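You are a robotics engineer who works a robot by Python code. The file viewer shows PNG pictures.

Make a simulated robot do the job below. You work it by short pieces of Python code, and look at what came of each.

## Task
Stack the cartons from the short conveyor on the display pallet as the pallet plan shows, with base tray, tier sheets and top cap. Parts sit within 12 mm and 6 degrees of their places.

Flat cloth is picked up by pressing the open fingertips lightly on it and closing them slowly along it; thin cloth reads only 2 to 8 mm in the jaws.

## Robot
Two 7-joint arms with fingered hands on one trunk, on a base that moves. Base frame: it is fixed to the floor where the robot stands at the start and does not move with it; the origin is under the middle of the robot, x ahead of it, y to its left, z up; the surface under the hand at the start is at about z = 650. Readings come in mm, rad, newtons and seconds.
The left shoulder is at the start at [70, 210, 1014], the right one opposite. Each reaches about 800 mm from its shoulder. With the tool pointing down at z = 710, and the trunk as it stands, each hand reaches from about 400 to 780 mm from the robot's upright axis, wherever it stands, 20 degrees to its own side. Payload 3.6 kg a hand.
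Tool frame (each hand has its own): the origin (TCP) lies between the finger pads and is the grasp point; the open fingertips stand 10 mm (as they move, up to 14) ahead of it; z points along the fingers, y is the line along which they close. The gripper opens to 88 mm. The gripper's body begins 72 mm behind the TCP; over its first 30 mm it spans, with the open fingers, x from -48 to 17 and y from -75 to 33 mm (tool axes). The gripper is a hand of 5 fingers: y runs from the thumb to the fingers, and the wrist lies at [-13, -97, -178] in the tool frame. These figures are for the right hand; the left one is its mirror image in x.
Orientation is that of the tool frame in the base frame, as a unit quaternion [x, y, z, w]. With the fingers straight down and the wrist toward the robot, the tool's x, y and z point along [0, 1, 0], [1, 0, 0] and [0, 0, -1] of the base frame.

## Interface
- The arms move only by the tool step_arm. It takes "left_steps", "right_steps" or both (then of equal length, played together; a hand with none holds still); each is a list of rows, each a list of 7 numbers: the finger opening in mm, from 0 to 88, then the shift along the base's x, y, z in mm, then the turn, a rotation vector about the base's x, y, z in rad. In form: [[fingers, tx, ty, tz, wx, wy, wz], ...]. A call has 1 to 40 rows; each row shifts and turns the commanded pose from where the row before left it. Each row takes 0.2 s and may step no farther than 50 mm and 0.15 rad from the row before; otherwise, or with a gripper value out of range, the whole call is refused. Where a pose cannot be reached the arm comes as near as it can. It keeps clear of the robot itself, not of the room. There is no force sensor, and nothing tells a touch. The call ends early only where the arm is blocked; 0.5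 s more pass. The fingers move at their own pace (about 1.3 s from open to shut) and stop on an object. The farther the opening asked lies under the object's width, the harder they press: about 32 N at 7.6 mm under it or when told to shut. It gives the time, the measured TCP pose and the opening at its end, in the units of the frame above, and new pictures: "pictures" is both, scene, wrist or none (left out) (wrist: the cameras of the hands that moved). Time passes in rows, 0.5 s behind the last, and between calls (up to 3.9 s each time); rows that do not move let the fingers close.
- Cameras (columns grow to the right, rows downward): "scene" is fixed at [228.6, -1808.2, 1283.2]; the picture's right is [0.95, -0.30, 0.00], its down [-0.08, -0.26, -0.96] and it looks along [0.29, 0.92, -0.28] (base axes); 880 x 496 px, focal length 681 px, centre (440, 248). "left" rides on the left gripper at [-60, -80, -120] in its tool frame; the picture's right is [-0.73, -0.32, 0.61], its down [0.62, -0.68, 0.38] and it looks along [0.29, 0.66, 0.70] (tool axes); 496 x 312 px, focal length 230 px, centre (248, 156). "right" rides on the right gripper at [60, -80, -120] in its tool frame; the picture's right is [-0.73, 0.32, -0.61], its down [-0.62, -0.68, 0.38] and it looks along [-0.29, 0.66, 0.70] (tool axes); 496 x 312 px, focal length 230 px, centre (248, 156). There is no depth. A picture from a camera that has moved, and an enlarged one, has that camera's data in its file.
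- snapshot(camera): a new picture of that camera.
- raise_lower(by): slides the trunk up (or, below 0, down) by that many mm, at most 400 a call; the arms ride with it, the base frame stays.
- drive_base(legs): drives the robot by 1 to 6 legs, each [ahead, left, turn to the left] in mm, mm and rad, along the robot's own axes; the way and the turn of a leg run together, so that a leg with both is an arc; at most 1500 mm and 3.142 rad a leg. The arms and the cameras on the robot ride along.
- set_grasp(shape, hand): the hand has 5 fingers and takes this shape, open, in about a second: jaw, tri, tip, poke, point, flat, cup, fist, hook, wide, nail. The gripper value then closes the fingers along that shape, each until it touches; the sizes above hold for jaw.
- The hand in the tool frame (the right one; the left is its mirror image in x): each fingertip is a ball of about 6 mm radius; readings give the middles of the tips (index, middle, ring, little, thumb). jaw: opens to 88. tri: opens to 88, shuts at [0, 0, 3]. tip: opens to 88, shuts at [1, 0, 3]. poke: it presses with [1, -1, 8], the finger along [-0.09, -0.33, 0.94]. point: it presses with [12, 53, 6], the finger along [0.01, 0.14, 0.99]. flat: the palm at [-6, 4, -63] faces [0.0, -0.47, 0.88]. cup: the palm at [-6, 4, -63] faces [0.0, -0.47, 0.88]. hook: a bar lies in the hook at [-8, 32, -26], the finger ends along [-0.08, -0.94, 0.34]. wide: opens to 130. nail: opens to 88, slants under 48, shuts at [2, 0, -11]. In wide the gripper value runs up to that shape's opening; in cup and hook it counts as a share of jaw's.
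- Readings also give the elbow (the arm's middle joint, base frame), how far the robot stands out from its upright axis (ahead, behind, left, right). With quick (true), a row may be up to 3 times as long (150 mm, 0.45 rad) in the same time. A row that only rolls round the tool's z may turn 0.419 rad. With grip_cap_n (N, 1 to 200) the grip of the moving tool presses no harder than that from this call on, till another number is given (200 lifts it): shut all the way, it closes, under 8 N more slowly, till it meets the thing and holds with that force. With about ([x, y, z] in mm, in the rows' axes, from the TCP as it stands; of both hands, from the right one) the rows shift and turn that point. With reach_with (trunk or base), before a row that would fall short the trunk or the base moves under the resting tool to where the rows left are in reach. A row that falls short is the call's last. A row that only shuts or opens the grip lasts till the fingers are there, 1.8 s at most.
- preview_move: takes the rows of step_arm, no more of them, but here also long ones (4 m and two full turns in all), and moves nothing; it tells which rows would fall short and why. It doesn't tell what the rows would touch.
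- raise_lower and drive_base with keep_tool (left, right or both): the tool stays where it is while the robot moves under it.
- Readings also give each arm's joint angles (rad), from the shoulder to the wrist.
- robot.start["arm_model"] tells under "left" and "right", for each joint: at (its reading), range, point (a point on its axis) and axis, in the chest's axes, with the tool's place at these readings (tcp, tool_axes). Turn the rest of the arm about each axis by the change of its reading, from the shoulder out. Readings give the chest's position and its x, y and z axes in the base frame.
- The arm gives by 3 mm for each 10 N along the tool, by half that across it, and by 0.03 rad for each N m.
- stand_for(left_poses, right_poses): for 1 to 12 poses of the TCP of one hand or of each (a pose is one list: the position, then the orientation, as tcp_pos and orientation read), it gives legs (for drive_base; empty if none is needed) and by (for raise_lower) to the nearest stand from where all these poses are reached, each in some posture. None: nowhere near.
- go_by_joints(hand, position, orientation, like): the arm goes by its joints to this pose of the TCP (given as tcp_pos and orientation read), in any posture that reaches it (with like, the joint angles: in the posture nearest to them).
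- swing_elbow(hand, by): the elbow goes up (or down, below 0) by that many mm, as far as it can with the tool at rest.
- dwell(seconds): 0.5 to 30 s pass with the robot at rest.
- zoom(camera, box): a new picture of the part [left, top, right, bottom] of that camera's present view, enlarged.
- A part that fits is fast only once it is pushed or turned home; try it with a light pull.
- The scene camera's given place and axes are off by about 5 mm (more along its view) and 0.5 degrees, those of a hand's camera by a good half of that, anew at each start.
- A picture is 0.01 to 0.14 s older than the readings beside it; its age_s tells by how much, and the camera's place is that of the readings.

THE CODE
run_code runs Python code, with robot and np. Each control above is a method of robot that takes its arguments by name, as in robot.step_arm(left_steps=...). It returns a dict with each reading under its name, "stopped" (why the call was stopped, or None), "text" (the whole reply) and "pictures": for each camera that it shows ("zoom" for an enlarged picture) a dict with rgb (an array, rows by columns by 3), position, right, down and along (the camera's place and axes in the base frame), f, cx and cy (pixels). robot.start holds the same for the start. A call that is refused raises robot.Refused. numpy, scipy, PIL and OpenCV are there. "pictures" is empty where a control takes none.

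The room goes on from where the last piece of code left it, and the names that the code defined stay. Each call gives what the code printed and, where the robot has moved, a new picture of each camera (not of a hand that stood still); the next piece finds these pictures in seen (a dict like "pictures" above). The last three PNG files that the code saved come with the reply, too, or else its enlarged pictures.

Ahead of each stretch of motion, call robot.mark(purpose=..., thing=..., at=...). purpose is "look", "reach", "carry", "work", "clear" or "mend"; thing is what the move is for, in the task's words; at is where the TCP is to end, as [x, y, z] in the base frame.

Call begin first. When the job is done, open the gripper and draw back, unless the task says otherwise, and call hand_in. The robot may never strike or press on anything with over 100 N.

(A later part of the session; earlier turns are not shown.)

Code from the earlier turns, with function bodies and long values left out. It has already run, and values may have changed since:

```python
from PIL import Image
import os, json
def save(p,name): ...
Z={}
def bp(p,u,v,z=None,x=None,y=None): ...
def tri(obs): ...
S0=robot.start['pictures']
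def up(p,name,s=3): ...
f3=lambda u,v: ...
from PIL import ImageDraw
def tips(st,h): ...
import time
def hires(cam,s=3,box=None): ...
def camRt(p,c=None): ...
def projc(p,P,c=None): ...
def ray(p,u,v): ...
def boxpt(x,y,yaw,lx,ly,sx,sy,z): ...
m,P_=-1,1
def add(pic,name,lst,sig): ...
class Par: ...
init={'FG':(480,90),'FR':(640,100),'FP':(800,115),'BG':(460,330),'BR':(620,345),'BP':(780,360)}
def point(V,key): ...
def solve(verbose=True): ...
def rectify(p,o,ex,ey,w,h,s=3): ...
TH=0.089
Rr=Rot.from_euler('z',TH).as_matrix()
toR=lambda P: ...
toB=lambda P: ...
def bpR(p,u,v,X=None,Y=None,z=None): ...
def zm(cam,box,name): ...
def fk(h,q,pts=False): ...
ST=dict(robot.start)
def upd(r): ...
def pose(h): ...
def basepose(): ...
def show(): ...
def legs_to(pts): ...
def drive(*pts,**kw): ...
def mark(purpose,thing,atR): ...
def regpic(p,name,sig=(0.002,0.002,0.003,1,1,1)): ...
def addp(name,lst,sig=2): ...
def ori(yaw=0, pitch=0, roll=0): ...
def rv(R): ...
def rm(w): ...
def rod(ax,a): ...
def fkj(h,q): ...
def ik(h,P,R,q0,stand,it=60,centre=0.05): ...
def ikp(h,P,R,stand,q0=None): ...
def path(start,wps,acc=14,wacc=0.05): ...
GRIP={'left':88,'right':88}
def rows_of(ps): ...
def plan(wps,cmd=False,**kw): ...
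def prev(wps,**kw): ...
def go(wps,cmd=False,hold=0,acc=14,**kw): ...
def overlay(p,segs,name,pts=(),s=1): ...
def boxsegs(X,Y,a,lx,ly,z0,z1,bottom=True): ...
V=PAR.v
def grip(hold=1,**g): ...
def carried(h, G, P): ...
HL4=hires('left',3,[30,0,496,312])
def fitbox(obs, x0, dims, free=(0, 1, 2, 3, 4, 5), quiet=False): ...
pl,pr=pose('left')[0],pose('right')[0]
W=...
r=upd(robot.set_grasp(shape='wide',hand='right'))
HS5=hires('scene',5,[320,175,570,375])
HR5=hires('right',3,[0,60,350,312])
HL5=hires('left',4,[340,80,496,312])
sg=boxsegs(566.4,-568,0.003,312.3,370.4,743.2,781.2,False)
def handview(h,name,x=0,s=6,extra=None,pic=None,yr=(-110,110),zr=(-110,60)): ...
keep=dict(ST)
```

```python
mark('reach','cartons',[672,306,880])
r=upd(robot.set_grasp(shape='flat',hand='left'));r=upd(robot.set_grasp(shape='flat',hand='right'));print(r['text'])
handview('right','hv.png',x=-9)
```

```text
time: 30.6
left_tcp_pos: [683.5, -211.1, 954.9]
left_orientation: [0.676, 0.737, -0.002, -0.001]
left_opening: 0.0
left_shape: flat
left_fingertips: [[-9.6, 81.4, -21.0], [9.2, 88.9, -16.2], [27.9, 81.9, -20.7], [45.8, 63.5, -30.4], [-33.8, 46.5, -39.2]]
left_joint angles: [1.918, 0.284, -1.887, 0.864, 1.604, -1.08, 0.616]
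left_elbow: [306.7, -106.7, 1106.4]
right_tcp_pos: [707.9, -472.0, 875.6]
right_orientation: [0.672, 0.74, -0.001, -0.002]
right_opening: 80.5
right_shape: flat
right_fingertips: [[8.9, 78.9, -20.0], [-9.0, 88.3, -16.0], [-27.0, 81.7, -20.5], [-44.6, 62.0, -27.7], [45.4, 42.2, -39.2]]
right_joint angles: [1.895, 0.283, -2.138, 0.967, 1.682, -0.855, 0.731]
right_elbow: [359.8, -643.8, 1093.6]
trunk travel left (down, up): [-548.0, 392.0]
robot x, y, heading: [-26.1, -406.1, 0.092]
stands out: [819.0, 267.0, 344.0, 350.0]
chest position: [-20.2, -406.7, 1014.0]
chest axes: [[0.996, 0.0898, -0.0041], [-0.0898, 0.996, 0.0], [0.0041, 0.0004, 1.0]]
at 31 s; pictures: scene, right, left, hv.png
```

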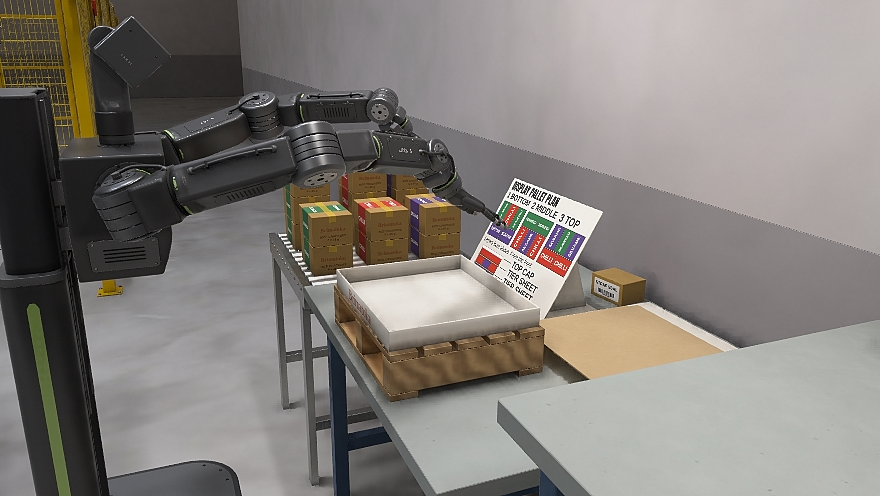

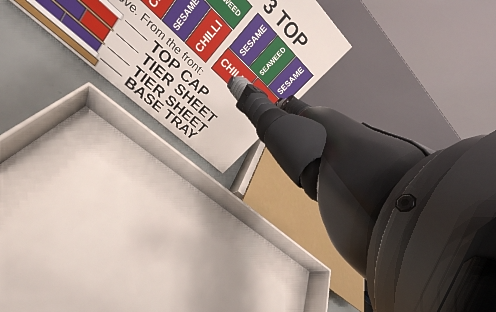

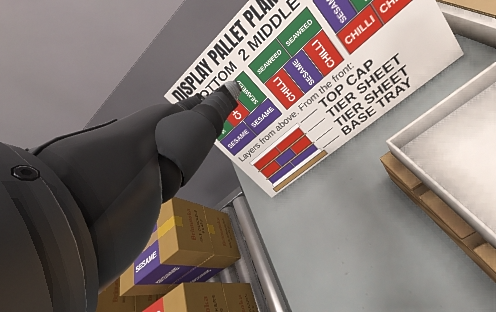

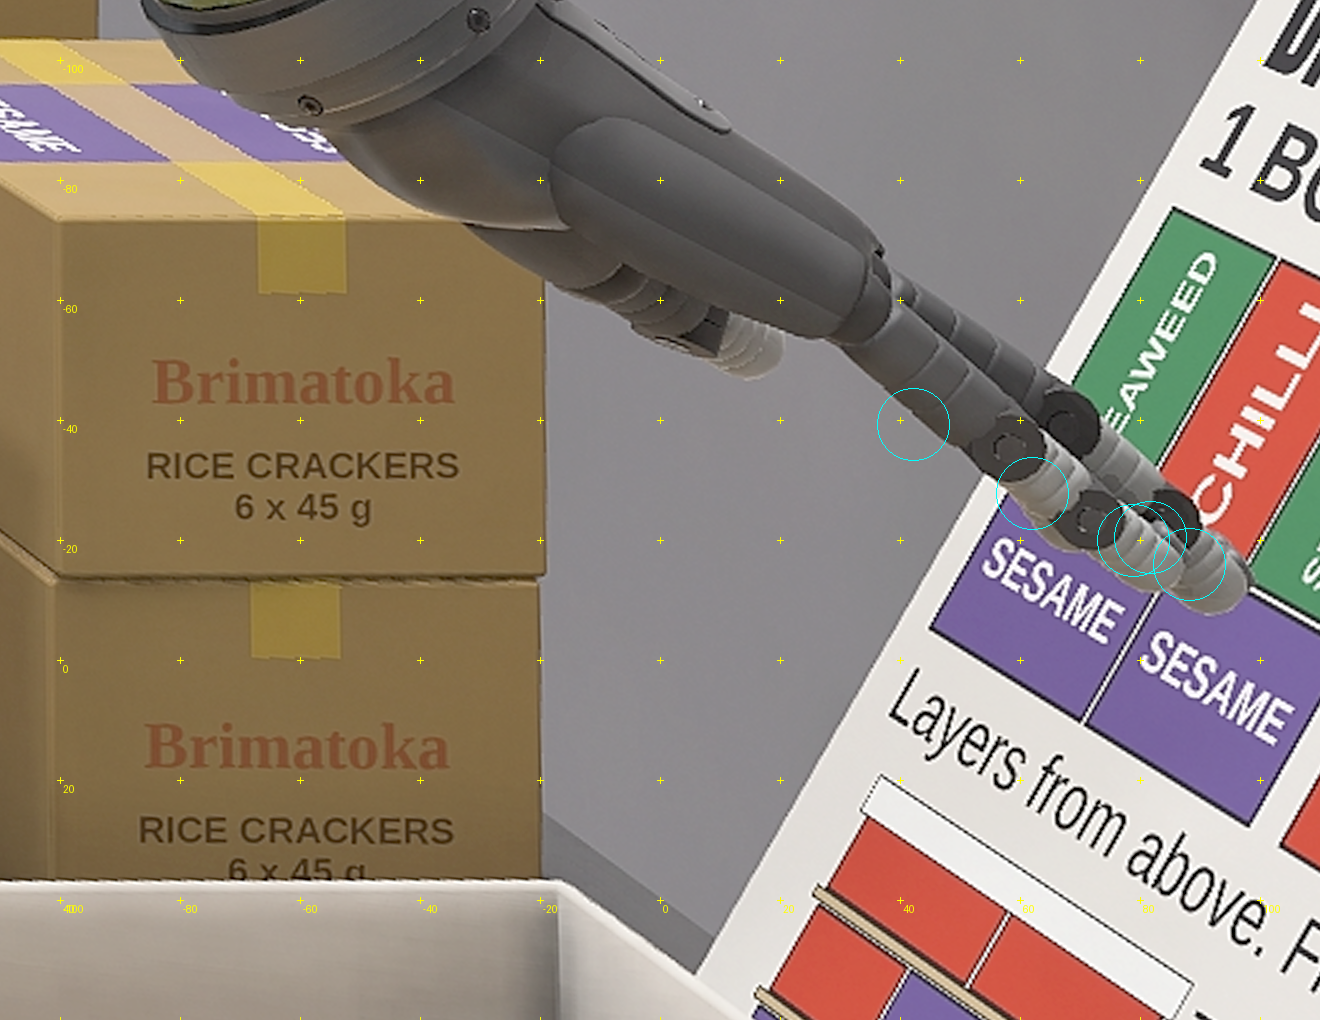

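```python
CW_,CL_,CH_=112.7,172.4,84.1
FT=np.array([0,.883,.47]);NT=np.array([0,-.47,.883])
def flatpose(h,Pc,n,f):
    """TCP pose for which the middle fingertip's pad touches point Pc of a face with inward normal n; fingers along f"""
    n=np.array(n,float);f=np.array(f,float);f=f-n*(f@n);f/=np.linalg.norm(f)
    R=np.stack([np.cross(f,n),f,n],1)@np.stack([[1,0,0],FT,NT],0)
    U,_,Vt=np.linalg.svd(R);R=U@Vt
    mid=np.array([9.2 if h=='left' else -9.2,88.9,-16.2])+NT*5.6
    return np.array(Pc,float)-R@mid,R
def hands(C,yaw=0,gap=0,phi=25,d=32,fw=13,half=CL_/2,beta=0):
    """poses of both hands on the ends of a carton, top centre C, yaw in degrees; gap (or (left,right)) off the faces"""
    Rz=rm([0,0,np.radians(yaw)]);out={}
    two=lambda v,i:(v[i] if isinstance(v,(tuple,list)) else v)
    for i,(h,s) in enumerate((('left',1),('right',-1))):
        ph=np.radians(two(phi,i));Rb=rm([-s*np.radians(two(beta,i)),0,0])
        P,R=flatpose(h,[two(fw,i),s*(half+two(gap,i)),-two(d,i)],Rb@[0,-s,0],Rb@[np.sin(ph),0,-np.cos(ph)])
        out[h]=(np.array(C,float)+Rz@P,Rz@R)
    return out
def segd(a,b,c,d):
    A=np.linspace(a,b,12);B=np.linspace(c,d,12);return np.linalg.norm(A[:,None]-B[None],axis=2).min()
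def both(Hs,stand,q0,it=40):
    s={h:ik(h,*Hs[h],q0[h],stand,it=it) for h in Hs}
    L,R=s['left']['pts'],s['right']['pts']
    cl=min(segd(L[3],L[5],R[3],R[5]),segd(L[5],Hs['left'][0],R[3],R[5]),segd(L[3],L[5],R[5],Hs['right'][0]))
    return s,cl
def rep(tag,s,cl):
    print(tag,' | '.join('%s e%.0f/%.2f m%.2f %s elb%s'%(h[0],s[h]['err'],s[h]['aerr'],s[h]['marg'],s[h]['q'].round(1),s[h]['pts'][3].round(0)) for h in s),'cl %.0f'%cl)
qn={h:np.array(ST[h+'_joint angles']) for h in('left','right')}
for zc in (1100,1200,1300):
    print('chest',zc)
    for C,bx in (([818,47,735],110),([818,47,903],110),([653,47,819],60),([487,47,735],-60),([487,47,903],-60)):
        s,cl=both(hands(C),(bx,47,0,zc),qn,80);rep(str(C),s,cl)
```

```text
chest 1100
[818, 47, 735] l e0/0.00 m0.63 [ 1.3  0.2 -1.7  0.7  1.9 -0.7  1.8] elb[ 471.  298. 1017.] | r e0/0.00 m0.61 [ 1.4  0.2 -1.9  0.7  2.1 -0.6  1.7] elb[ 475. -201. 1030.] cl 246
[818, 47, 903] l e0/0.00 m0.55 [ 1.6  0.4 -1.8  1.   1.9 -0.9  2. ] elb[ 474.  339. 1116.] | r e0/0.00 m0.57 [ 1.7  0.3 -2.   1.   2.1 -0.8  2. ] elb[ 474. -238. 1139.] cl 246
[653, 47, 819] l e0/0.00 m0.39 [ 1.6  0.6 -2.   1.6  1.4 -0.6  2.6] elb[ 394.  411. 1107.] | r e0/0.00 m0.36 [ 1.8  0.6 -2.2  1.6  1.5 -0.5  2.6] elb[ 399. -304. 1136.] cl 246
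[487, 47, 735] l e0/0.00 m0.36 [ 1.1  0.7 -1.5  1.7  1.  -0.8  2.6] elb[237. 430. 988.] | r e0/0.00 m0.35 [ 1.1  0.7 -1.6  1.7  1.  -0.8  2.6] elb[ 238. -336.  991.] cl 246
[487, 47, 903] l e0/0.00 m0.27 [ 1.8  0.7 -1.8  1.9  1.4 -0.8  2.7] elb[ 250.  443. 1137.] | r e0/0.00 m0.24 [ 2.   0.7 -2.1  1.9  1.5 -0.6  2.8] elb[ 249. -332. 1189.] cl 246
chest 1200
[818, 47, 735] l e29/0.01 m0.45 [ 1.1  0.1 -1.5  0.5  1.8 -0.6  1.6] elb[ 447.  269. 1052.] | r e33/0.04 m0.13 [ 1.1 -0.  -1.5  0.2  2.  -0.7  1.3] elb[ 445. -127. 1052.] cl 249
[818, 47, 903] l e0/0.00 m0.69 [ 1.5  0.3 -1.8  0.9  1.9 -0.7  1.9] elb[ 475.  325. 1161.] | r e0/0.00 m0.57 [ 1.5  0.3 -2.   0.9  2.1 -0.6  1.9] elb[ 479. -225. 1180.] cl 246
[653, 47, 819] l e0/0.00 m0.39 [ 1.4  0.5 -2.   1.5  1.3 -0.5  2.6] elb[ 398.  393. 1142.] | r e0/0.00 m0.37 [ 1.4  0.5 -2.   1.5  1.3 -0.5  2.6] elb[ 401. -296. 1150.] cl 246
[487, 47, 735] l e0/0.00 m0.39 [ 1.   0.6 -1.6  1.5  0.9 -0.6  2.6] elb[ 234.  401. 1049.] | r e0/0.00 m0.39 [ 1.   0.6 -1.6  1.5  0.9 -0.6  2.6] elb[ 235. -307. 1050.] cl 246
[487, 47, 903] l e0/0.00 m0.32 [ 1.3  0.7 -1.6  1.8  1.1 -0.9  2.7] elb[ 245.  441. 1133.] | r e0/0.00 m0.30 [ 1.3  0.7 -1.6  1.8  1.1 -0.8  2.7] elb[ 248. -347. 1142.] cl 246
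chest 1300
[818, 47, 735] l e132/0.14 m0.39 [ 0.8  0.1 -1.3  0.4  1.8 -0.6  1.4] elb[ 402.  251. 1089.] | r e126/0.13 m0.07 [ 0.8 -0.1 -1.2  0.1  1.9 -0.6  1.1] elb[ 408. -113. 1102.] cl 249
[818, 47, 903] l e0/0.00 m0.49 [ 1.2  0.1 -1.7  0.5  1.9 -0.7  1.6] elb[ 466.  274. 1195.] | r e0/0.00 m0.49 [ 1.3  0.1 -1.9  0.5  2.1 -0.6  1.6] elb[ 469. -178. 1203.] cl 246
[653, 47, 819] l e0/0.00 m0.55 [ 1.2  0.4 -2.   1.2  1.3 -0.3  2.5] elb[ 395.  355. 1182.] | r e0/0.00 m0.40 [ 1.3  0.4 -2.2  1.2  1.4 -0.2  2.5] elb[ 406. -250. 1200.] cl 246
[487, 47, 735] l e0/0.00 m0.40 [ 1.   0.4 -2.   1.   1.1 -0.2  2.6] elb[ 249.  339. 1127.] | r e0/0.00 m0.40 [ 1.   0.4 -2.   1.   1.1 -0.2  2.6] elb[ 249. -244. 1127.] cl 246
[487, 47, 903] l e0/0.00 m0.38 [ 1.1  0.7 -1.6  1.7  0.9 -0.7  2.6] elb[ 234.  423. 1173.] | r e0/0.00 m0.37 [ 1.1  0.7 -1.6  1.7  0.9 -0.7  2.6] elb[ 235. -329. 1175.] cl 246
at 31 s; pictures: none, as the robot has not moved
```

```python
import itertools
t=time.time()
res=[]
for phi in (25,45):
    s0,_=both(hands([620,0,900],phi=phi),(0,0,0,1150),qn,80)
    for yaw,cx,cy,dz in itertools.product((50,70,90),(430,520,600),(-150,0,150),(-350,-200)):
        q={h:s0[h]['q'] for h in s0}
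        for k in (0.33,0.66,1):
            s,cl=both(hands([620+(cx-620)*k,cy*k,900],yaw*k,phi=phi),(0,0,0,1150+(900-dz-1150)*k),q,18 if k<1 else 40);q={h:s[h]['q'] for h in s}
        res.append((phi,yaw,cx,cy,dz,max(s[h]['err']+300*s[h]['aerr'] for h in s),min(s[h]['marg'] for h in s),cl,s))
print(time.time()-t)
for phi in (25,45):
  for yaw in (50,70,90):
    rr=sorted([r for r in res if r[0]==phi and r[1]==yaw],key=lambda r:r[5]/20-r[6])[:3]
    for r in rr: rep(str(r[:5]),r[8],r[7])
```

```text
5.471972465515137
(25, 50, 430, 0, -350) l e0/0.00 m0.00 [-0.4 -0.4 -0.5  2.2 -0.7 -1.4  2.5] elb[-10.  80. 982.] | r e0/0.00 m0.62 [ 1.5  0.7 -1.9  1.6  2.  -0.7  1.3] elb[ 325. -375. 1211.] cl 246
(25, 50, 520, 0, -350) l e6/0.03 m0.00 [-0.1 -0.4 -0.4  2.  -0.6 -1.4  2.5] elb[ 81.  81. 971.] | r e0/0.00 m0.46 [ 1.4  0.5 -1.8  1.1  2.2 -1.   1. ] elb[ 348. -320. 1187.] cl 245
(25, 50, 600, 0, -350) l e0/0.00 m0.00 [ 0.2 -0.4 -0.2  1.7 -0.5 -1.4  2.5] elb[159.  84. 985.] | r e14/0.01 m0.16 [ 1.3  0.1 -1.5  0.5  2.1 -1.3  0.7] elb[ 363. -226. 1164.] cl 234
(25, 70, 430, 150, -350) l e1/0.01 m0.00 [-0.4 -0.4 -0.2  2.4 -0.6 -1.4  2.5] elb[-13.  84. 981.] | r e0/0.00 m0.40 [ 1.3  0.1 -1.8  1.1  2.1 -1.   1. ] elb[ 366. -205. 1177.] cl 246
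(25, 70, 520, 150, -350) l e9/0.05 m0.00 [-0.1 -0.4 -0.1  2.1 -0.6 -1.4  2.5] elb[ 81.  88. 968.] | r e21/0.03 m0.04 [ 1.3 -0.3 -1.5  0.1  2.  -1.4  0.5] elb[ 337.  -84. 1173.] cl 200
(25, 70, 430, 0, -350) l e10/0.08 m0.00 [-0.4 -0.4 -0.6  2.1 -1.  -1.4  2.9] elb[ -7.  74. 984.] | r e0/0.00 m0.39 [ 1.4  0.5 -1.9  1.3  2.2 -1.   0.8] elb[ 346. -329. 1194.] cl 245
(25, 90, 430, 150, -350) l e14/0.12 m0.00 [-0.3 -0.4 -0.4  2.2 -1.  -1.4  2.9] elb[ -1.  81. 979.] | r e0/0.00 m0.01 [ 1.3 -0.3 -2.   0.3  2.5 -1.4  0.4] elb[ 337.  -85. 1171.] cl 182
(25, 90, 520, 150, -350) l e28/0.15 m0.00 [-0.  -0.4 -0.2  2.  -0.9 -1.4  2.9] elb[ 95.  86. 970.] | r e65/0.28 m0.01 [ 1.4 -0.3 -1.4  0.1  1.8 -1.4  0.3] elb[ 344.  -81. 1207.] cl 185
(25, 90, 430, 0, -350) l e51/0.45 m0.00 [-0.3 -0.4 -0.6  1.9 -1.2 -1.4  3. ] elb[ -0.  75. 982.] | r e0/0.00 m0.20 [ 1.5  0.2 -2.1  1.   2.4 -1.2  0.4] elb[ 370. -253. 1213.] cl 230
(45, 50, 520, 150, -350) l e0/0.00 m0.22 [-0.2 -0.1 -0.3  2.2 -0.5 -1.2  2.5] elb[ 33. 182. 945.] | r e0/0.00 m0.69 [ 1.1  0.3 -1.5  1.2  1.8 -0.7  1. ] elb[ 335. -271. 1110.] cl 246
(45, 50, 430, 150, -350) l e0/0.00 m0.13 [-0.5 -0.  -0.3  2.4 -0.6 -1.1  2.5] elb[-63. 188. 972.] | r e0/0.00 m0.86 [ 1.1  0.5 -1.7  1.6  1.5 -0.5  1.5] elb[ 326. -321. 1124.] cl 246
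(45, 50, 430, 0, -350) l e0/0.00 m0.12 [-0.5 -0.3 -0.7  2.1 -1.1 -1.2  2.7] elb[-40. 106. 981.] | r e0/0.00 m0.78 [ 1.   0.9 -1.5  1.7  1.9 -0.6  1. ] elb[ 259. -423. 1135.] cl 246
(45, 70, 430, 150, -350) l e0/0.00 m0.09 [-0.5 -0.3 -0.4  2.2 -1.1 -1.2  2.8] elb[-45. 106. 983.] | r e0/0.00 m0.53 [ 1.1  0.3 -1.5  1.2  1.9 -0.9  0.8] elb[ 333. -269. 1106.] cl 246
(45, 70, 520, 150, -350) l e0/0.00 m0.07 [-0.2 -0.3 -0.3  2.  -1.  -1.3  2.7] elb[ 49. 103. 962.] | r e0/0.00 m0.21 [ 1.2 -0.1 -1.4  0.3  2.2 -1.2  0.3] elb[ 345. -143. 1136.] cl 204
(45, 70, 430, 0, -350) l e10/0.12 m0.00 [-0.4 -0.4 -0.7  1.8 -1.4 -1.4  3. ] elb[ -7.  72. 985.] | r e0/0.00 m0.40 [ 1.   0.6 -1.4  1.4  2.1 -1.   0.5] elb[ 293. -373. 1117.] cl 246
(45, 90, 430, 150, -350) l e10/0.13 m0.00 [-0.3 -0.4 -0.5  2.  -1.4 -1.4  3. ] elb[ -0.  78. 980.] | r e0/0.00 m0.15 [ 1.2 -0.1 -1.7  0.6  2.3 -1.3  0.2] elb[ 350. -163. 1137.] cl 199
(45, 90, 520, 150, -350) l e22/0.14 m0.00 [-0.  -0.4 -0.3  1.7 -1.3 -1.4  3. ] elb[ 92.  82. 971.] | r e48/0.10 m0.00 [ 1.2 -0.2 -1.4  0.1  2.1 -1.4  0.1] elb[ 342. -111. 1152.] cl 148
(45, 90, 430, 150, -200) l e18/0.39 m0.00 [-0.3 -0.4 -0.7  2.3 -1.6 -1.4  2.7] elb[ 20.  74. 828.] | r e0/0.00 m0.17 [ 1.5  0.1 -1.7  1.   2.4 -1.2  0.5] elb[ 374. -216. 1074.] cl 243
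at 31 s; pictures: none, as the robot has not moved
```

```python
MID={'left':np.array([9.2,88.9,-16.2]),'right':np.array([-9.2,88.9,-16.2])}
RB_=6.0
def Rflat(n,f):
    n=np.array(n,float);f=np.array(f,float);f=f-n*(f@n);f/=np.linalg.norm(f)
    R=np.stack([np.cross(f,n),f,n],1)@np.stack([[1,0,0],FT,NT],0);U,_,Vt=np.linalg.svd(R);return U@Vt
def hands(C,yaw=0,gl=0,gr=0,phi=25,phr=25,sig=40,dl=32,dr=26,fl=13,fr=10,half=CL_/2,beta=0):
    """left: flat paddle on the +v end; right: back-slanted fingertips on the -v end. gl, gr: gaps of the tip balls from the faces"""
    Rz=rm([0,0,np.radians(yaw)]);C=np.array(C,float)
    a=np.radians(phi);RL=rm([-np.radians(beta),0,0])@Rflat([0,-1,0],[np.sin(a),0,-np.cos(a)])
    PL=np.array([fl,half+RB_+gl,-dl])-RL@MID['left']
    a=np.radians(phr);RR=rm([np.radians(sig),0,0])@Rflat([0,-1,0],[np.sin(a),0,-np.cos(a)])
    PR=np.array([fr,-half-RB_-gr,-dr])-RR@MID['right']
    return {'left':(C+Rz@PL,Rz@RL),'right':(C+Rz@PR,Rz@RR)}
TIPS={'right':np.array([[9.6,81.4,-21],[-9.2,88.9,-16.2],[-27.9,81.9,-20.7],[-45.8,63.5,-30.4],[33.8,46.5,-39.2]])};TIPS['left']=TIPS['right']*[-1,1,1]
for phr in (0,25,-25):
  H=hands([0,0,0],phr=phr)
  print(phr,(H['right'][0]+TIPS['right']@H['right'][1].T).round(0).tolist(),'wrist',(H['right'][0]+H['right'][1]@[-13,-97,-178]).round(0),'cam',(H['right'][0]+H['right'][1]@[60,-80,-120]).round(0))
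print((H['left'][0]+TIPS['left']@H['left'][1].T).round(0).tolist(),'wrist',(H['left'][0]+H['left'][1]@[13,-97,-178]).round(0),'cam',(H['left'][0]+H['left'][1]@[-60,-80,-120]).round(0))
for sig in (30,45):
  for phi in (25,40):
    print('sig',sig,'phi',phi)
    for C,by in (([818,0,735],0),([818,0,903],0)):
        s,cl=both(hands(C,sig=sig,phi=phi),(110,by,0,1100),qn,60);rep(' pick'+str(C),s,cl)
    s0=s;res=[]
    for cx,cy,dz in itertools.product((420,470,520),(-150,-50,50),(150,250,350)):
        q={h:s0[h]['q'] for h in s0}
        for k in (0.33,0.66,1):
            s,cl=both(hands([620+(cx-620)*k,cy*k,900],-90*k,phi=phi,sig=sig),(0,0,0,1150+(900+dz-1150)*k),q,18 if k<1 else 40);q={h:s[h]['q'] for h in s}
        res.append((cx,cy,dz,max(s[h]['err']+300*s[h]['aerr'] for h in s),min(s[h]['marg'] for h in s),cl,s))
    for r in sorted(res,key=lambda r:r[3]/20-r[4])[:4]: rep(' '+str(r[:3]),r[6],r[5])
```

```text
0 [[-9.0, -97.0, -19.0], [10.0, -92.0, -26.0], [29.0, -97.0, -19.0], [47.0, -110.0, -3.0], [-33.0, -123.0, 11.0]] wrist [  14. -204.  194.] cam [ -59. -210.  133.]
25 [[-11.0, -92.0, -25.0], [10.0, -92.0, -26.0], [23.0, -102.0, -14.0], [31.0, -119.0, 6.0], [-49.0, -108.0, -6.0]] wrist [ -88. -191.  178.] cam [-136. -179.   97.]
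-25 [[-3.0, -102.0, -13.0], [10.0, -92.0, -26.0], [30.0, -91.0, -26.0], [55.0, -99.0, -17.0], [-9.0, -132.0, 22.0]] wrist [ 115. -189.  175.] cam [  31. -217.  142.]
[[26.0, 93.0, -16.0], [13.0, 92.0, -32.0], [-7.0, 93.0, -32.0], [-32.0, 93.0, -21.0], [32.0, 93.0, 30.0]] wrist [-92. 148. 184.] cam [ -8. 104. 177.]
sig 30 phi 25
 pick[818, 0, 735] l e0/0.00 m0.63 [ 1.3  0.2 -1.7  0.7  1.9 -0.7  1.8] elb[ 471.  252. 1017.] | r e0/0.00 m0.48 [ 1.4  0.2 -2.1  0.7  1.7 -0.8 -0.8] elb[ 478. -246. 1044.] cl 254
 pick[818, 0, 903] l e0/0.00 m0.55 [ 1.6  0.4 -1.8  1.   1.9 -0.9  2. ] elb[ 474.  292. 1116.] | r e0/0.00 m0.41 [ 1.8  0.3 -2.   1.   1.8 -1.  -0.7] elb[ 473. -284. 1147.] cl 254
 (420, -50, 350) l e0/0.00 m0.21 [ 1.4  0.1 -2.   1.   2.4 -1.2  0.5] elb[ 371.  224. 1202.] | r e0/0.00 m0.25 [ 1.8 -0.1 -2.3  2.1  1.6 -1.2  2.3] elb[ 365. -146. 1296.] cl 221
 (420, -50, 250) l e0/0.00 m0.16 [ 1.7  0.2 -2.   1.2  2.5 -1.3  0.6] elb[ 373.  240. 1175.] | r e0/0.00 m0.28 [ 2.2 -0.1 -2.2  2.2  1.9 -1.1  2.1] elb[ 326. -150. 1307.] cl 225
 (420, -150, 350) l e0/0.00 m0.09 [ 1.3 -0.2 -1.9  0.5  2.3 -1.3  0.5] elb[ 351.  115. 1176.] | r e0/0.00 m0.13 [ 1.8  0.2 -2.4  2.3  1.3 -1.2  2.3] elb[ 370. -241. 1298.] cl 202
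 (420, -150, 250) l e0/0.00 m0.09 [ 1.6 -0.1 -2.   0.8  2.5 -1.3  0.6] elb[ 369.  146. 1150.] | r e0/0.00 m0.05 [ 2.2  0.2 -2.3  2.5  1.7 -1.1  2.2] elb[ 329. -247. 1309.] cl 222
sig 30 phi 40
 pick[818, 0, 735] l e0/0.00 m0.62 [ 1.3  0.4 -1.9  1.1  1.3 -0.3  2.4] elb[ 463.  296. 1023.] | r e0/0.00 m0.48 [ 1.4  0.2 -2.1  0.7  1.7 -0.8 -0.8] elb[ 478. -246. 1044.] cl 256
 pick[818, 0, 903] l e0/0.00 m0.60 [ 1.7  0.5 -1.9  1.4  1.5 -0.5  2.4] elb[ 459.  333. 1124.] | r e0/0.00 m0.41 [ 1.8  0.3 -2.   1.   1.8 -1.  -0.7] elb[ 473. -284. 1147.] cl 256
 (420, -50, 350) l e0/0.00 m0.23 [ 1.3  0.3 -1.8  1.   2.4 -1.2  0.3] elb[ 359.  263. 1166.] | r e0/0.00 m0.25 [ 1.8 -0.1 -2.3  2.1  1.6 -1.2  2.3] elb[ 365. -146. 1296.] cl 237
 (420, -50, 250) l e0/0.00 m0.21 [ 1.5  0.3 -1.8  1.2  2.5 -1.2  0.4] elb[ 365.  289. 1130.] | r e0/0.00 m0.28 [ 2.2 -0.1 -2.2  2.2  1.9 -1.1  2.1] elb[ 326. -150. 1307.] cl 249
 (420, -150, 350) l e0/0.00 m0.21 [ 1.3 -0.  -1.8  0.7  2.4 -1.2  0.3] elb[ 357.  169. 1152.] | r e0/0.00 m0.13 [ 1.8  0.2 -2.4  2.3  1.3 -1.2  2.3] elb[ 370. -241. 1298.] cl 237
 (420, -50, 150) l e0/0.00 m0.12 [ 1.7  0.4 -1.8  1.3  2.6 -1.3  0.5] elb[ 361.  298. 1083.] | r e0/0.00 m0.30 [ 2.6 -0.1 -2.1  2.2  2.4 -1.1  1.8] elb[ 242. -166. 1300.] cl 252
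sig 45 phi 25
 pick[818, 0, 735] l e0/0.00 m0.63 [ 1.3  0.2 -1.7  0.7  1.9 -0.7  1.8] elb[ 471.  252. 1017.] | r e0/0.00 m0.60 [ 1.3  0.3 -1.9  0.6  1.9 -0.7 -1.1] elb[ 467. -272. 1015.] cl 289
 pick[818, 0, 903] l e0/0.00 m0.55 [ 1.6  0.4 -1.8  1.   1.9 -0.9  2. ] elb[ 474.  292. 1116.] | r e0/0.00 m0.53 [ 1.7  0.5 -1.9  1.   1.9 -0.9 -0.8] elb[ 464. -321. 1120.] cl 289
 (420, -50, 250) l e0/0.00 m0.16 [ 1.7  0.2 -2.   1.2  2.5 -1.3  0.6] elb[ 373.  240. 1175.] | r e0/0.00 m0.14 [ 2.2 -0.3 -2.2  2.3  1.7 -1.2  2.6] elb[ 318. -109. 1297.] cl 264
 (420, -50, 350) l e0/0.00 m0.21 [ 1.4  0.1 -2.   1.   2.4 -1.2  0.5] elb[ 371.  224. 1202.] | r e0/0.00 m0.13 [ 1.7 -0.3 -2.3  2.1  1.4 -1.3  2.7] elb[ 356. -107. 1277.] cl 248
 (420, -150, 350) l e0/0.00 m0.09 [ 1.3 -0.2 -1.9  0.5  2.3 -1.3  0.5] elb[ 351.  115. 1176.] | r e0/0.00 m0.04 [ 1.7 -0.  -2.5  2.4  1.1 -1.3  2.8] elb[ 373. -186. 1278.] cl 224
 (420, -50, 150) l e0/0.00 m0.02 [ 1.9  0.2 -2.   1.2  2.6 -1.4  0.7] elb[ 363.  247. 1127.] | r e0/0.00 m0.18 [ 2.6 -0.1 -2.   2.3  2.1 -1.1  2.2] elb[ 242. -143. 1295.] cl 260
sig 45 phi 40
 pick[818, 0, 735] l e0/0.00 m0.62 [ 1.3  0.4 -1.9  1.1  1.3 -0.3  2.4] elb[ 463.  296. 1023.] | r e0/0.00 m0.60 [ 1.3  0.3 -1.9  0.6  1.9 -0.7 -1.1] elb[ 467. -272. 1015.] cl 288
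 pick[818, 0, 903] l e0/0.00 m0.60 [ 1.7  0.5 -1.9  1.4  1.5 -0.5  2.4] elb[ 459.  333. 1124.] | r e0/0.00 m0.53 [ 1.7  0.5 -1.9  1.   1.9 -0.9 -0.8] elb[ 464. -321. 1120.] cl 288
 (420, -50, 250) l e0/0.00 m0.21 [ 1.5  0.3 -1.8  1.2  2.5 -1.2  0.4] elb[ 365.  289. 1130.] | r e0/0.00 m0.14 [ 2.2 -0.3 -2.2  2.3  1.7 -1.2  2.6] elb[ 318. -109. 1297.] cl 288
 (420, -50, 350) l e0/0.00 m0.23 [ 1.3  0.3 -1.8  1.   2.4 -1.2  0.3] elb[ 359.  263. 1166.] | r e0/0.00 m0.13 [ 1.7 -0.3 -2.3  2.1  1.4 -1.3  2.7] elb[ 356. -107. 1277.] cl 273
 (420, -50, 150) l e0/0.00 m0.12 [ 1.7  0.4 -1.8  1.3  2.6 -1.3  0.5] elb[ 361.  298. 1083.] | r e0/0.00 m0.18 [ 2.6 -0.1 -2.   2.3  2.1 -1.1  2.2] elb[ 242. -143. 1295.] cl 288
 (420, -150, 350) l e0/0.00 m0.21 [ 1.3 -0.  -1.8  0.7  2.4 -1.2  0.3] elb[ 357.  169. 1152.] | r e0/0.00 m0.04 [ 1.7 -0.  -2.5  2.4  1.1 -1.3  2.8] elb[ 373. -186. 1278.] cl 268
at 31 s; pictures: none, as the robot has not moved
```

```python
print('leg foot',bpR(HL4,892,881,z=0),bpR(HL4,877,848,z=0))
a=bpR(HL4,892,881,z=0)
p=Z['legs']
for Y in (-170,-185,-200): print(bpR(p,177,300,Y=Y),bpR(p,213,300,Y=Y),bpR(p,170,300,Y=Y+40))
t=time.time()
def evalrot(kw,cx,cy,dz,yaw,q0,hover=95):
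    q=dict(q0);out=[]
    for k in (0.33,0.66,1):
        s,cl=both(hands([620+(cx-620)*k,cy*k,900],yaw*k,**kw),(0,0,0,900+dz-hover),q,15 if k<1 else 35);q={h:s[h]['q'] for h in s}
    s2,cl2=both(hands([cx,cy,900],yaw,**kw),(0,0,0,900+dz),q,30)
    e=max(x[h]['err']+300*x[h]['aerr'] for x in(s,s2) for h in s);mg=min(x[h]['marg'] for x in(s,s2) for h in s)
    return e,mg,s,s2,cl
for kw in (dict(phi=25,phr=25,sig=30),dict(phi=35,phr=25,sig=25),dict(phi=35,phr=25,sig=30,beta=6)):
  s0,_=both(hands([620,0,900],**kw),(0,0,0,1150),qn,60);q0={h:s0[h]['q'] for h in s0}
  print(kw)
  for yaw in (-90,-75):
    for cy in (-120,-40,40):
        res=[(cx,dz,*evalrot(kw,cx,cy,dz,yaw,q0)) for cx in (400,440,480,520) for dz in (280,360)]
        print(' yaw',yaw,'cy',cy,' '.join('%d/%d:%.2f%s'%(r[0],r[1],r[3],'' if r[2]<1 else 'X') for r in res))
print(time.time()-t)
```

```text
leg foot [ 435.92  -171.571    0.   ] [ 471.905 -173.849    0.   ]
[ 435.968 -170.     285.729] [ 477.516 -170.     276.54 ] [ 436.934 -130.     263.371]
[ 432.538 -185.     294.792] [ 473.708 -185.     285.686] [ 433.577 -145.     272.418]
[ 429.108 -200.     303.855] [ 469.9   -200.     294.833] [ 430.219 -160.     281.465]
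{'phi': 25, 'phr': 25, 'sig': 30}
 yaw -90 cy -120 400/280:0.05 400/360:0.08 440/280:0.00 440/360:0.01 480/280:0.00X 480/360:0.00X 520/280:0.00X 520/360:0.01X
 yaw -90 cy -40 400/280:0.13 400/360:0.21 440/280:0.01 440/360:0.11 480/280:0.00X 480/360:0.00X 520/280:0.00X 520/360:0.00X
 yaw -90 cy 40 400/280:0.03 400/360:0.02 440/280:0.00 440/360:0.06 480/280:0.00X 480/360:0.00 520/280:0.00X 520/360:0.00X
 yaw -75 cy -120 400/280:0.00X 400/360:0.00X 440/280:0.01 440/360:0.05 480/280:0.08 480/360:0.13 520/280:0.00X 520/360:0.00X
 yaw -75 cy -40 400/280:0.11 400/360:0.14 440/280:0.20 440/360:0.20 480/280:0.10 480/360:0.17 520/280:0.00X 520/360:0.00X
 yaw -75 cy 40 400/280:0.10 400/360:0.09 440/280:0.14 440/360:0.14 480/280:0.07 480/360:0.15 520/280:0.00X 520/360:0.00X
{'phi': 35, 'phr': 25, 'sig': 25}
 yaw -90 cy -120 400/280:0.10 400/360:0.13 440/280:0.07 440/360:0.12 480/280:0.00X 480/360:0.00X 520/280:0.00X 520/360:0.00X
 yaw -90 cy -40 400/280:0.17 400/360:0.23 440/280:0.07 440/360:0.13 480/280:0.00X 480/360:0.00X 520/280:0.00X 520/360:0.00X
 yaw -90 cy 40 400/280:0.06 400/360:0.05 440/280:0.03 440/360:0.08 480/280:0.00X 480/360:0.00X 520/280:0.00X 520/360:0.00X
 yaw -75 cy -120 400/280:0.00X 400/360:0.00X 440/280:0.08 440/360:0.11 480/280:0.17 480/360:0.15 520/280:0.04 520/360:0.06X
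 yaw -75 cy -40 400/280:0.16 400/360:0.20 440/280:0.25 440/360:0.21 480/280:0.18 480/360:0.20 520/280:0.05 520/360:0.00X
 yaw -75 cy 40 400/280:0.12 400/360:0.11 440/280:0.15 440/360:0.15 480/280:0.12 480/360:0.18 520/280:0.00 520/360:0.03
{'phi': 35, 'phr': 25, 'sig': 30, 'beta': 6}
 yaw -90 cy -120 400/280:0.05 400/360:0.08 440/280:0.00X 440/360:0.00X 480/280:0.00X 480/360:0.00X 520/280:0.00X 520/360:0.00X
 yaw -90 cy -40 400/280:0.07 400/360:0.14 440/280:0.00X 440/360:0.00 480/280:0.00X 480/360:0.00X 520/280:0.00X 520/360:0.00X
 yaw -90 cy 40 400/280:0.02 400/360:0.02 440/280:0.00X 440/360:0.00 480/280:0.00X 480/360:0.00X 520/280:0.00X 520/360:0.00X
 yaw -75 cy -120 400/280:0.00X 400/360:0.00X 440/280:0.01 440/360:0.05 480/280:0.10 480/360:0.02X 520/280:0.00X 520/360:0.00X
 yaw -75 cy -40 400/280:0.11 400/360:0.14 440/280:0.19 440/360:0.20 480/280:0.07 480/360:0.13 520/280:0.00X 520/360:0.00X
 yaw -75 cy 40 400/280:0.10 400/360:0.09 440/280:0.11 440/360:0.14 480/280:0.01 480/360:0.07 520/280:0.00X 520/360:0.00X
7.886669158935547
at 31 s; pictures: none, as the robot has not moved
```

```python
for kw in (dict(phi=25,phr=25,sig=30,beta=-10),dict(phi=35,phr=25,sig=30,beta=-10),dict(phi=35,phr=15,sig=30,beta=-12)):
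  s0,_=both(hands([620,0,900],**kw),(0,0,0,1150),qn,60);q0={h:s0[h]['q'] for h in s0}
  print(kw)
  H=hands([0,0,0],**kw);print((H['left'][0]+TIPS['left']@H['left'][1].T).round(0).tolist(),'wrist',(H['left'][0]+H['left'][1]@[13,-97,-178]).round(0),'cam',(H['left'][0]+H['left'][1]@[-60,-80,-120]).round(0))
  print((H['right'][0]+TIPS['right']@H['right'][1].T).round(0).tolist(),'wrist',(H['right'][0]+H['right'][1]@[-13,-97,-178]).round(0),'cam',(H['right'][0]+H['right'][1]@[60,-80,-120]).round(0))
  for yaw in (-90,):
    for cy in (-120,-60,0,60):
        res=[(cx,dz,*evalrot(kw,cx,cy,dz,yaw,q0)) for cx in (420,460,500) for dz in (240,300,360)]
        print(' yaw',yaw,'cy',cy,' '.join('%d/%d:%.2f%s'%(r[0],r[1],r[3],'' if r[2]<1 else 'X') for r in res))
  r=evalrot(kw,460,-40,340,-90,q0);rep('hover',r[2],r[4]);rep('down',r[3],r[4])
```

```text
{'phi': 25, 'phr': 25, 'sig': 30, 'beta': -10}
[[26.0, 90.0, -16.0], [13.0, 92.0, -32.0], [-7.0, 93.0, -32.0], [-32.0, 91.0, -21.0], [32.0, 82.0, 29.0]] wrist [-92. 109. 190.] cam [ -8.  68. 176.]
[[-11.0, -92.0, -26.0], [10.0, -92.0, -26.0], [23.0, -99.0, -12.0], [31.0, -113.0, 11.0], [-49.0, -105.0, -4.0]] wrist [ -88. -154.  192.] cam [-136. -157.  110.]
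 yaw -90 cy -120 420/240:0.11 420/300:0.10 420/360:0.14 460/240:0.09 460/300:0.16 460/360:0.16 500/240:0.00X 500/300:0.00X 500/360:0.03X
 yaw -90 cy -60 420/240:0.21 420/300:0.26 420/360:0.24 460/240:0.12 460/300:0.19 460/360:0.23 500/240:0.00 500/300:0.07 500/360:0.11
 yaw -90 cy 0 420/240:0.15 420/300:0.14 420/360:0.14 460/240:0.12 460/300:0.17 460/360:0.18 500/240:0.00 500/300:0.09 500/360:0.14
 yaw -90 cy 60 420/240:0.02 420/300:0.00 420/360:0.00 460/240:0.04 460/300:0.03 460/360:0.03 500/240:0.00 500/300:0.05 500/360:0.05
hover l e0/0.00 m0.22 [ 1.7  0.2 -1.9  1.2  2.3 -1.2  0.6] elb[ 372.  254. 1165.] | r e0/0.00 m0.29 [ 2.2 -0.1 -2.2  2.1  2.  -1.1  2. ] elb[ 326. -154. 1302.] cl 196
down l e0/0.00 m0.34 [ 1.5  0.2 -2.   1.   2.3 -1.1  0.5] elb[ 373.  233. 1209.] | r e0/0.00 m0.25 [ 1.8 -0.1 -2.3  2.   1.7 -1.2  2.1] elb[ 364. -149. 1299.] cl 196
{'phi': 35, 'phr': 25, 'sig': 30, 'beta': -10}
[[23.0, 90.0, -14.0], [13.0, 92.0, -32.0], [-7.0, 94.0, -36.0], [-34.0, 92.0, -29.0], [21.0, 81.0, 31.0]] wrist [-128.  113.  169.] cam [-44.  69. 169.]
[[-11.0, -92.0, -26.0], [10.0, -92.0, -26.0], [23.0, -99.0, -12.0], [31.0, -113.0, 11.0], [-49.0, -105.0, -4.0]] wrist [ -88. -154.  192.] cam [-136. -157.  110.]
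 yaw -90 cy -120 420/240:0.11 420/300:0.10 420/360:0.14 460/240:0.15 460/300:0.20 460/360:0.16 500/240:0.01 500/300:0.07 500/360:0.05X
 yaw -90 cy -60 420/240:0.23 420/300:0.26 420/360:0.24 460/240:0.16 460/300:0.21 460/360:0.23 500/240:0.04 500/300:0.10 500/360:0.13
 yaw -90 cy 0 420/240:0.15 420/300:0.14 420/360:0.14 460/240:0.14 460/300:0.17 460/360:0.18 500/240:0.03 500/300:0.10 500/360:0.13
 yaw -90 cy 60 420/240:0.02 420/300:0.00 420/360:0.00 460/240:0.04 460/300:0.03 460/360:0.03 500/240:0.00 500/300:0.05 500/360:0.05
hover l e0/0.00 m0.23 [ 1.5  0.3 -1.8  1.2  2.3 -1.2  0.5] elb[ 366.  285. 1131.] | r e0/0.00 m0.29 [ 2.2 -0.1 -2.2  2.1  2.  -1.1  2. ] elb[ 326. -154. 1302.] cl 213
down l e0/0.00 m0.33 [ 1.4  0.3 -1.9  1.   2.3 -1.1  0.3] elb[ 365.  261. 1179.] | r e0/0.00 m0.25 [ 1.8 -0.1 -2.3  2.   1.7 -1.2  2.1] elb[ 364. -149. 1299.] cl 213
{'phi': 35, 'phr': 15, 'sig': 30, 'beta': -12}
[[23.0, 89.0, -14.0], [13.0, 92.0, -32.0], [-7.0, 94.0, -36.0], [-34.0, 92.0, -29.0], [21.0, 79.0, 31.0]] wrist [-128.  106.  170.] cam [-44.  62. 168.]
[[-10.0, -93.0, -22.0], [10.0, -92.0, -26.0], [26.0, -98.0, -15.0], [38.0, -110.0, 7.0], [-44.0, -110.0, 5.0]] wrist [ -48. -161.  203.] cam [-108. -168.  130.]
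 yaw -90 cy -120 420/240:0.00X 420/300:0.00X 420/360:0.02 460/240:0.12 460/300:0.11 460/360:0.14 500/240:0.07 500/300:0.12 500/360:0.10X
 yaw -90 cy -60 420/240:0.14 420/300:0.13 420/360:0.16 460/240:0.18 460/300:0.24 460/360:0.25 500/240:0.09 500/300:0.14 500/360:0.18
 yaw -90 cy 0 420/240:0.22 420/300:0.27 420/360:0.27 460/240:0.16 460/300:0.21 460/360:0.26 500/240:0.08 500/300:0.13 500/360:0.17
 yaw -90 cy 60 420/240:0.15 420/300:0.13 420/360:0.12 460/240:0.13 460/300:0.16 460/360:0.16 500/240:0.04 500/300:0.11 500/360:0.14
hover l e0/0.00 m0.26 [ 1.5  0.4 -1.8  1.3  2.2 -1.2  0.5] elb[ 364.  291. 1130.] | r e0/0.00 m0.31 [ 2.2  0.1 -2.2  2.2  1.8 -1.   2. ] elb[ 333. -204. 1302.] cl 245
down l e0/0.00 m0.36 [ 1.4  0.3 -1.8  1.1  2.2 -1.1  0.3] elb[ 363.  269. 1176.] | r e0/0.00 m0.28 [ 1.8  0.  -2.3  2.1  1.5 -1.1  2.1] elb[ 368. -193. 1303.] cl 245
at 31 s; pictures: none, as the robot has not moved
```

```python
TRAY=fitbox([(HS5,m,m,1,346,788),(HS5,1,m,1,1101,667),(HS5,m,1,1,81,474),(HS5,1,1,1,707,397),(HS5,m,m,0,348,884),(HS5,1,m,0,1097,756),(HR5,1,1,1,266,65),(HR5,1,m,1,993,630),(HL5,1,1,1,181,246)],[566,-568,743.2,0,0,0],(312.3,370.4,38),free=(0,1,2,3))
GK=dict(phi=30,phr=20,sig=30,beta=-10,dl=27,dr=26,fl=15,fr=10)
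def HW(C,yaw=0,g=0,**kw):
    k=dict(GK,gl=g,gr=g);k.update({a:b for a,b in kw.items() if a not in('v','r')})
    H=hands(C,yaw,**k);w={h:(H[h][0],H[h][1],88) for h in H};w.update({a:b for a,b in kw.items() if a in('v','r')});return w
H=HW([0,0,0])
for h in('left','right'): print(h,(H[h][0]+TIPS[h]@H[h][1].T).round(1).tolist())
GRIP['left']=GRIP['right']=88
def trunk(z):
    r=upd(robot.raise_lower(by=float(z-ST['chest position'][2])));print('chest',ST['chest position'][2],r['stopped']);return r
mark('reach','SEAWEED carton',HW([487,307,903])['right'][0])
trunk(1190);show()
b,a=basepose();B=np.array([b[0],b[1],0])
W=[HW(B+[550,20,975],0,15)]
prev(W)
seq=W+[HW(B+[550,20,903],0,0),HW(B+[550,20,940],0,0)]+[HW(B+[550-90*k,20-40*k,940],-90*k,0) for k in (.25,.5,.75,1)]+[HW(B+[460,-20,831],-90,0)]
prev(seq)
```

```text
fit [ 566.211 -567.821  745.038    0.004    0.       0.   ] res mm [-0.2 -0.8  1.  -1.  -0.4 -0.1  0.4  0.7 -0.5 -0.4  0.5 -0.7 -0.1  1.8 -1.   0.2 -0.6 -0. ]
left [[26.8, 89.9, -10.0], [15.0, 92.2, -27.0], [-5.3, 93.2, -29.0], [-31.2, 91.6, -20.1], [28.1, 81.6, 35.4]]
right [[-10.7, -92.5, -24.0], [10.0, -92.2, -26.0], [24.7, -98.7, -13.4], [34.4, -111.6, 8.8], [-46.9, -107.2, 0.7]]
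chest 1188.4 None
t 33.3 base [ -62.1 -402.2] 0.003 chest z 1188.4 stopped None
  left [ 661.9 -270.6 1129.3] y [ 1.    -0.003 -0.004] z [-0.004 -0.001 -1.   ] open 0.0 elb [ 292. -131. 1287.] q [ 1.93  0.28 -1.92  0.87  1.63 -1.07  0.62]
  right [ 664.1 -531.4 1048.8] y [ 1.     0.007 -0.004] z [-0.004  0.002 -1.   ] open 0.0 elb [ 301. -670. 1271.] q [ 1.9   0.28 -2.16  0.97  1.7  -0.84  0.73]
15 rows: every row is in reach
left fingertips at the last pose, as now bent (base frame): [[537.0, -231.0, 967.0], [525.0, -230.0, 949.0], [505.0, -231.0, 947.0], [479.0, -234.0, 957.0], [540.0, -239.0, 1011.0]]
right fingertips at the last pose, as now bent (base frame): [[517.0, -446.0, 953.0], [538.0, -442.0, 951.0], [553.0, -449.0, 963.0], [565.0, -460.0, 986.0], [483.0, -462.0, 977.0]]
31 rows: every row is in reach
left fingertips at the last pose, as now bent (base frame): [[526.0, -404.0, 823.0], [527.0, -392.0, 805.0], [526.0, -371.0, 803.0], [523.0, -345.0, 813.0], [518.0, -406.0, 867.0]]
right fingertips at the last pose, as now bent (base frame): [[339.0, -384.0, 809.0], [343.0, -405.0, 807.0], [336.0, -419.0, 819.0], [325.0, -431.0, 842.0], [324.0, -349.0, 833.0]]
at 33 s; pictures: scene, right, left
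```

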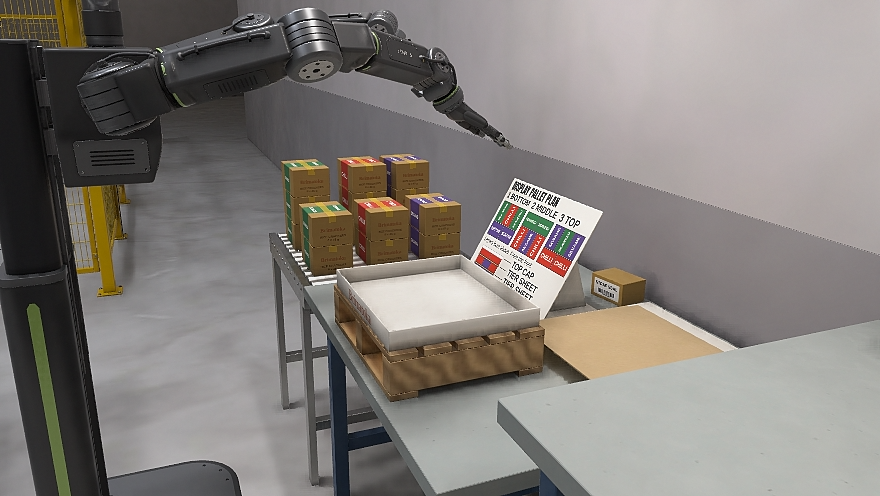

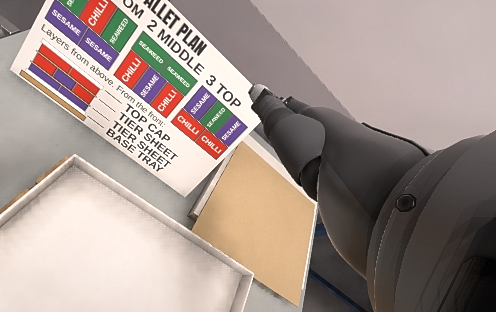

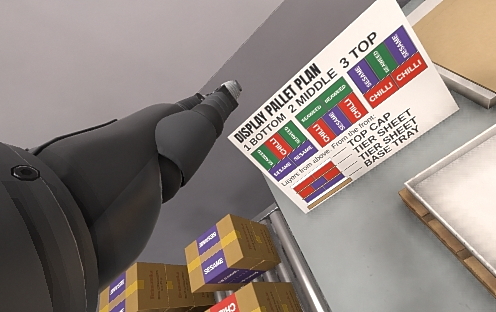

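```python
CART={}
for s_ in init:
    for l in range(2 if s_[0]=='F' else 3):
        q=V[s_]+V[s_+str(l)];P=toR([q[0],q[1],0]);CART[s_+str(l)]=np.array([P[0],P[1],651.2+84.1*(l+1),q[2]-TH])
for k,v in CART.items(): print(k,v)
c=CART['BG2']
mark('reach','SEAWEED carton',HW(c[:3])['right'][0])
drive((-62,c[1]-20,0))
go([HW(c[:3]+[0,0,60],np.degrees(c[3]),14)]);show();print(ST['left_fingertips'],ST['right_fingertips'])
def csegs(c,bottom=True): return boxsegs(c[0],c[1],c[3],CW_,CL_,c[2]-CH_,c[2],bottom)
HL6=hires('left',2);HR6=hires('right',2)
sg=csegs(c)+csegs(CART['BR2'],False)+csegs(CART['FG1'],False)+csegs(CART['FR1'],False)
overlay(HL6,sg,'l6.png');overlay(HR6,sg,'r6.png')
```

```text
FG0 [487.945  47.502 735.3    -0.011]
FG1 [488.505  47.692 819.4    -0.006]
FR0 [653.74   47.477 735.3    -0.015]
FR1 [653.3    47.09  819.4    -0.002]
FP0 [818.256  47.871 735.3    -0.01 ]
FP1 [818.293  46.727 819.4    -0.001]
BG0 [487.55  306.96  735.3     0.004]
BG1 [488.384 307.369 819.4     0.007]
BG2 [489.266 307.409 903.5     0.011]
BR0 [672.594 306.524 735.3     0.   ]
BR1 [673.199 305.813 819.4     0.006]
BR2 [673.803 305.102 903.5     0.012]
BP0 [820.392 309.099 735.3     0.012]
BP1 [820.392 309.099 819.4     0.012]
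BP2 [820.392 309.099 903.5     0.012]
  left rows 15 at [474.8 347.5 991.3] off [-1.6  0.7 -0.4] [ 0.002  0.005 -0.001] open 0.0
  right rows 15 at [468.1 121.8 965.3] off [-0.4  1.1  0.9] [ 0.005 -0.003 -0.   ] open 0.0
t 40.9 base [-56.5 289.3] 0.003 chest z 1188.9 stopped None
  left [474.8 347.5 991.3] y [ 0.432  0.601 -0.672] z [ 0.241 -0.795 -0.557] open 0.0 elb [ 256.  680. 1242.] q [ 1.83  0.71 -2.01  2.    1.18 -0.85  2.89]
  right [468.1 121.8 965.3] y [ 0.294  0.828 -0.478] z [ 0.169 -0.537 -0.826] open 0.0 elb [ 255.  -80. 1278.] q [ 1.98  0.64 -2.2   1.83  1.52 -0.94 -0.23]
[[-9.6, 81.4, -21.0], [9.2, 88.9, -16.2], [27.9, 81.9, -20.7], [45.8, 63.5, -30.4], [-33.8, 46.5, -39.2]] [[9.9, 81.3, -21.6], [-9.1, 89.8, -16.6], [-27.0, 81.7, -20.5], [-45.3, 64.2, -31.1], [34.1, 47.5, -39.9]]
at 41 s; pictures: scene, right, left, l6.png, r6.png
```

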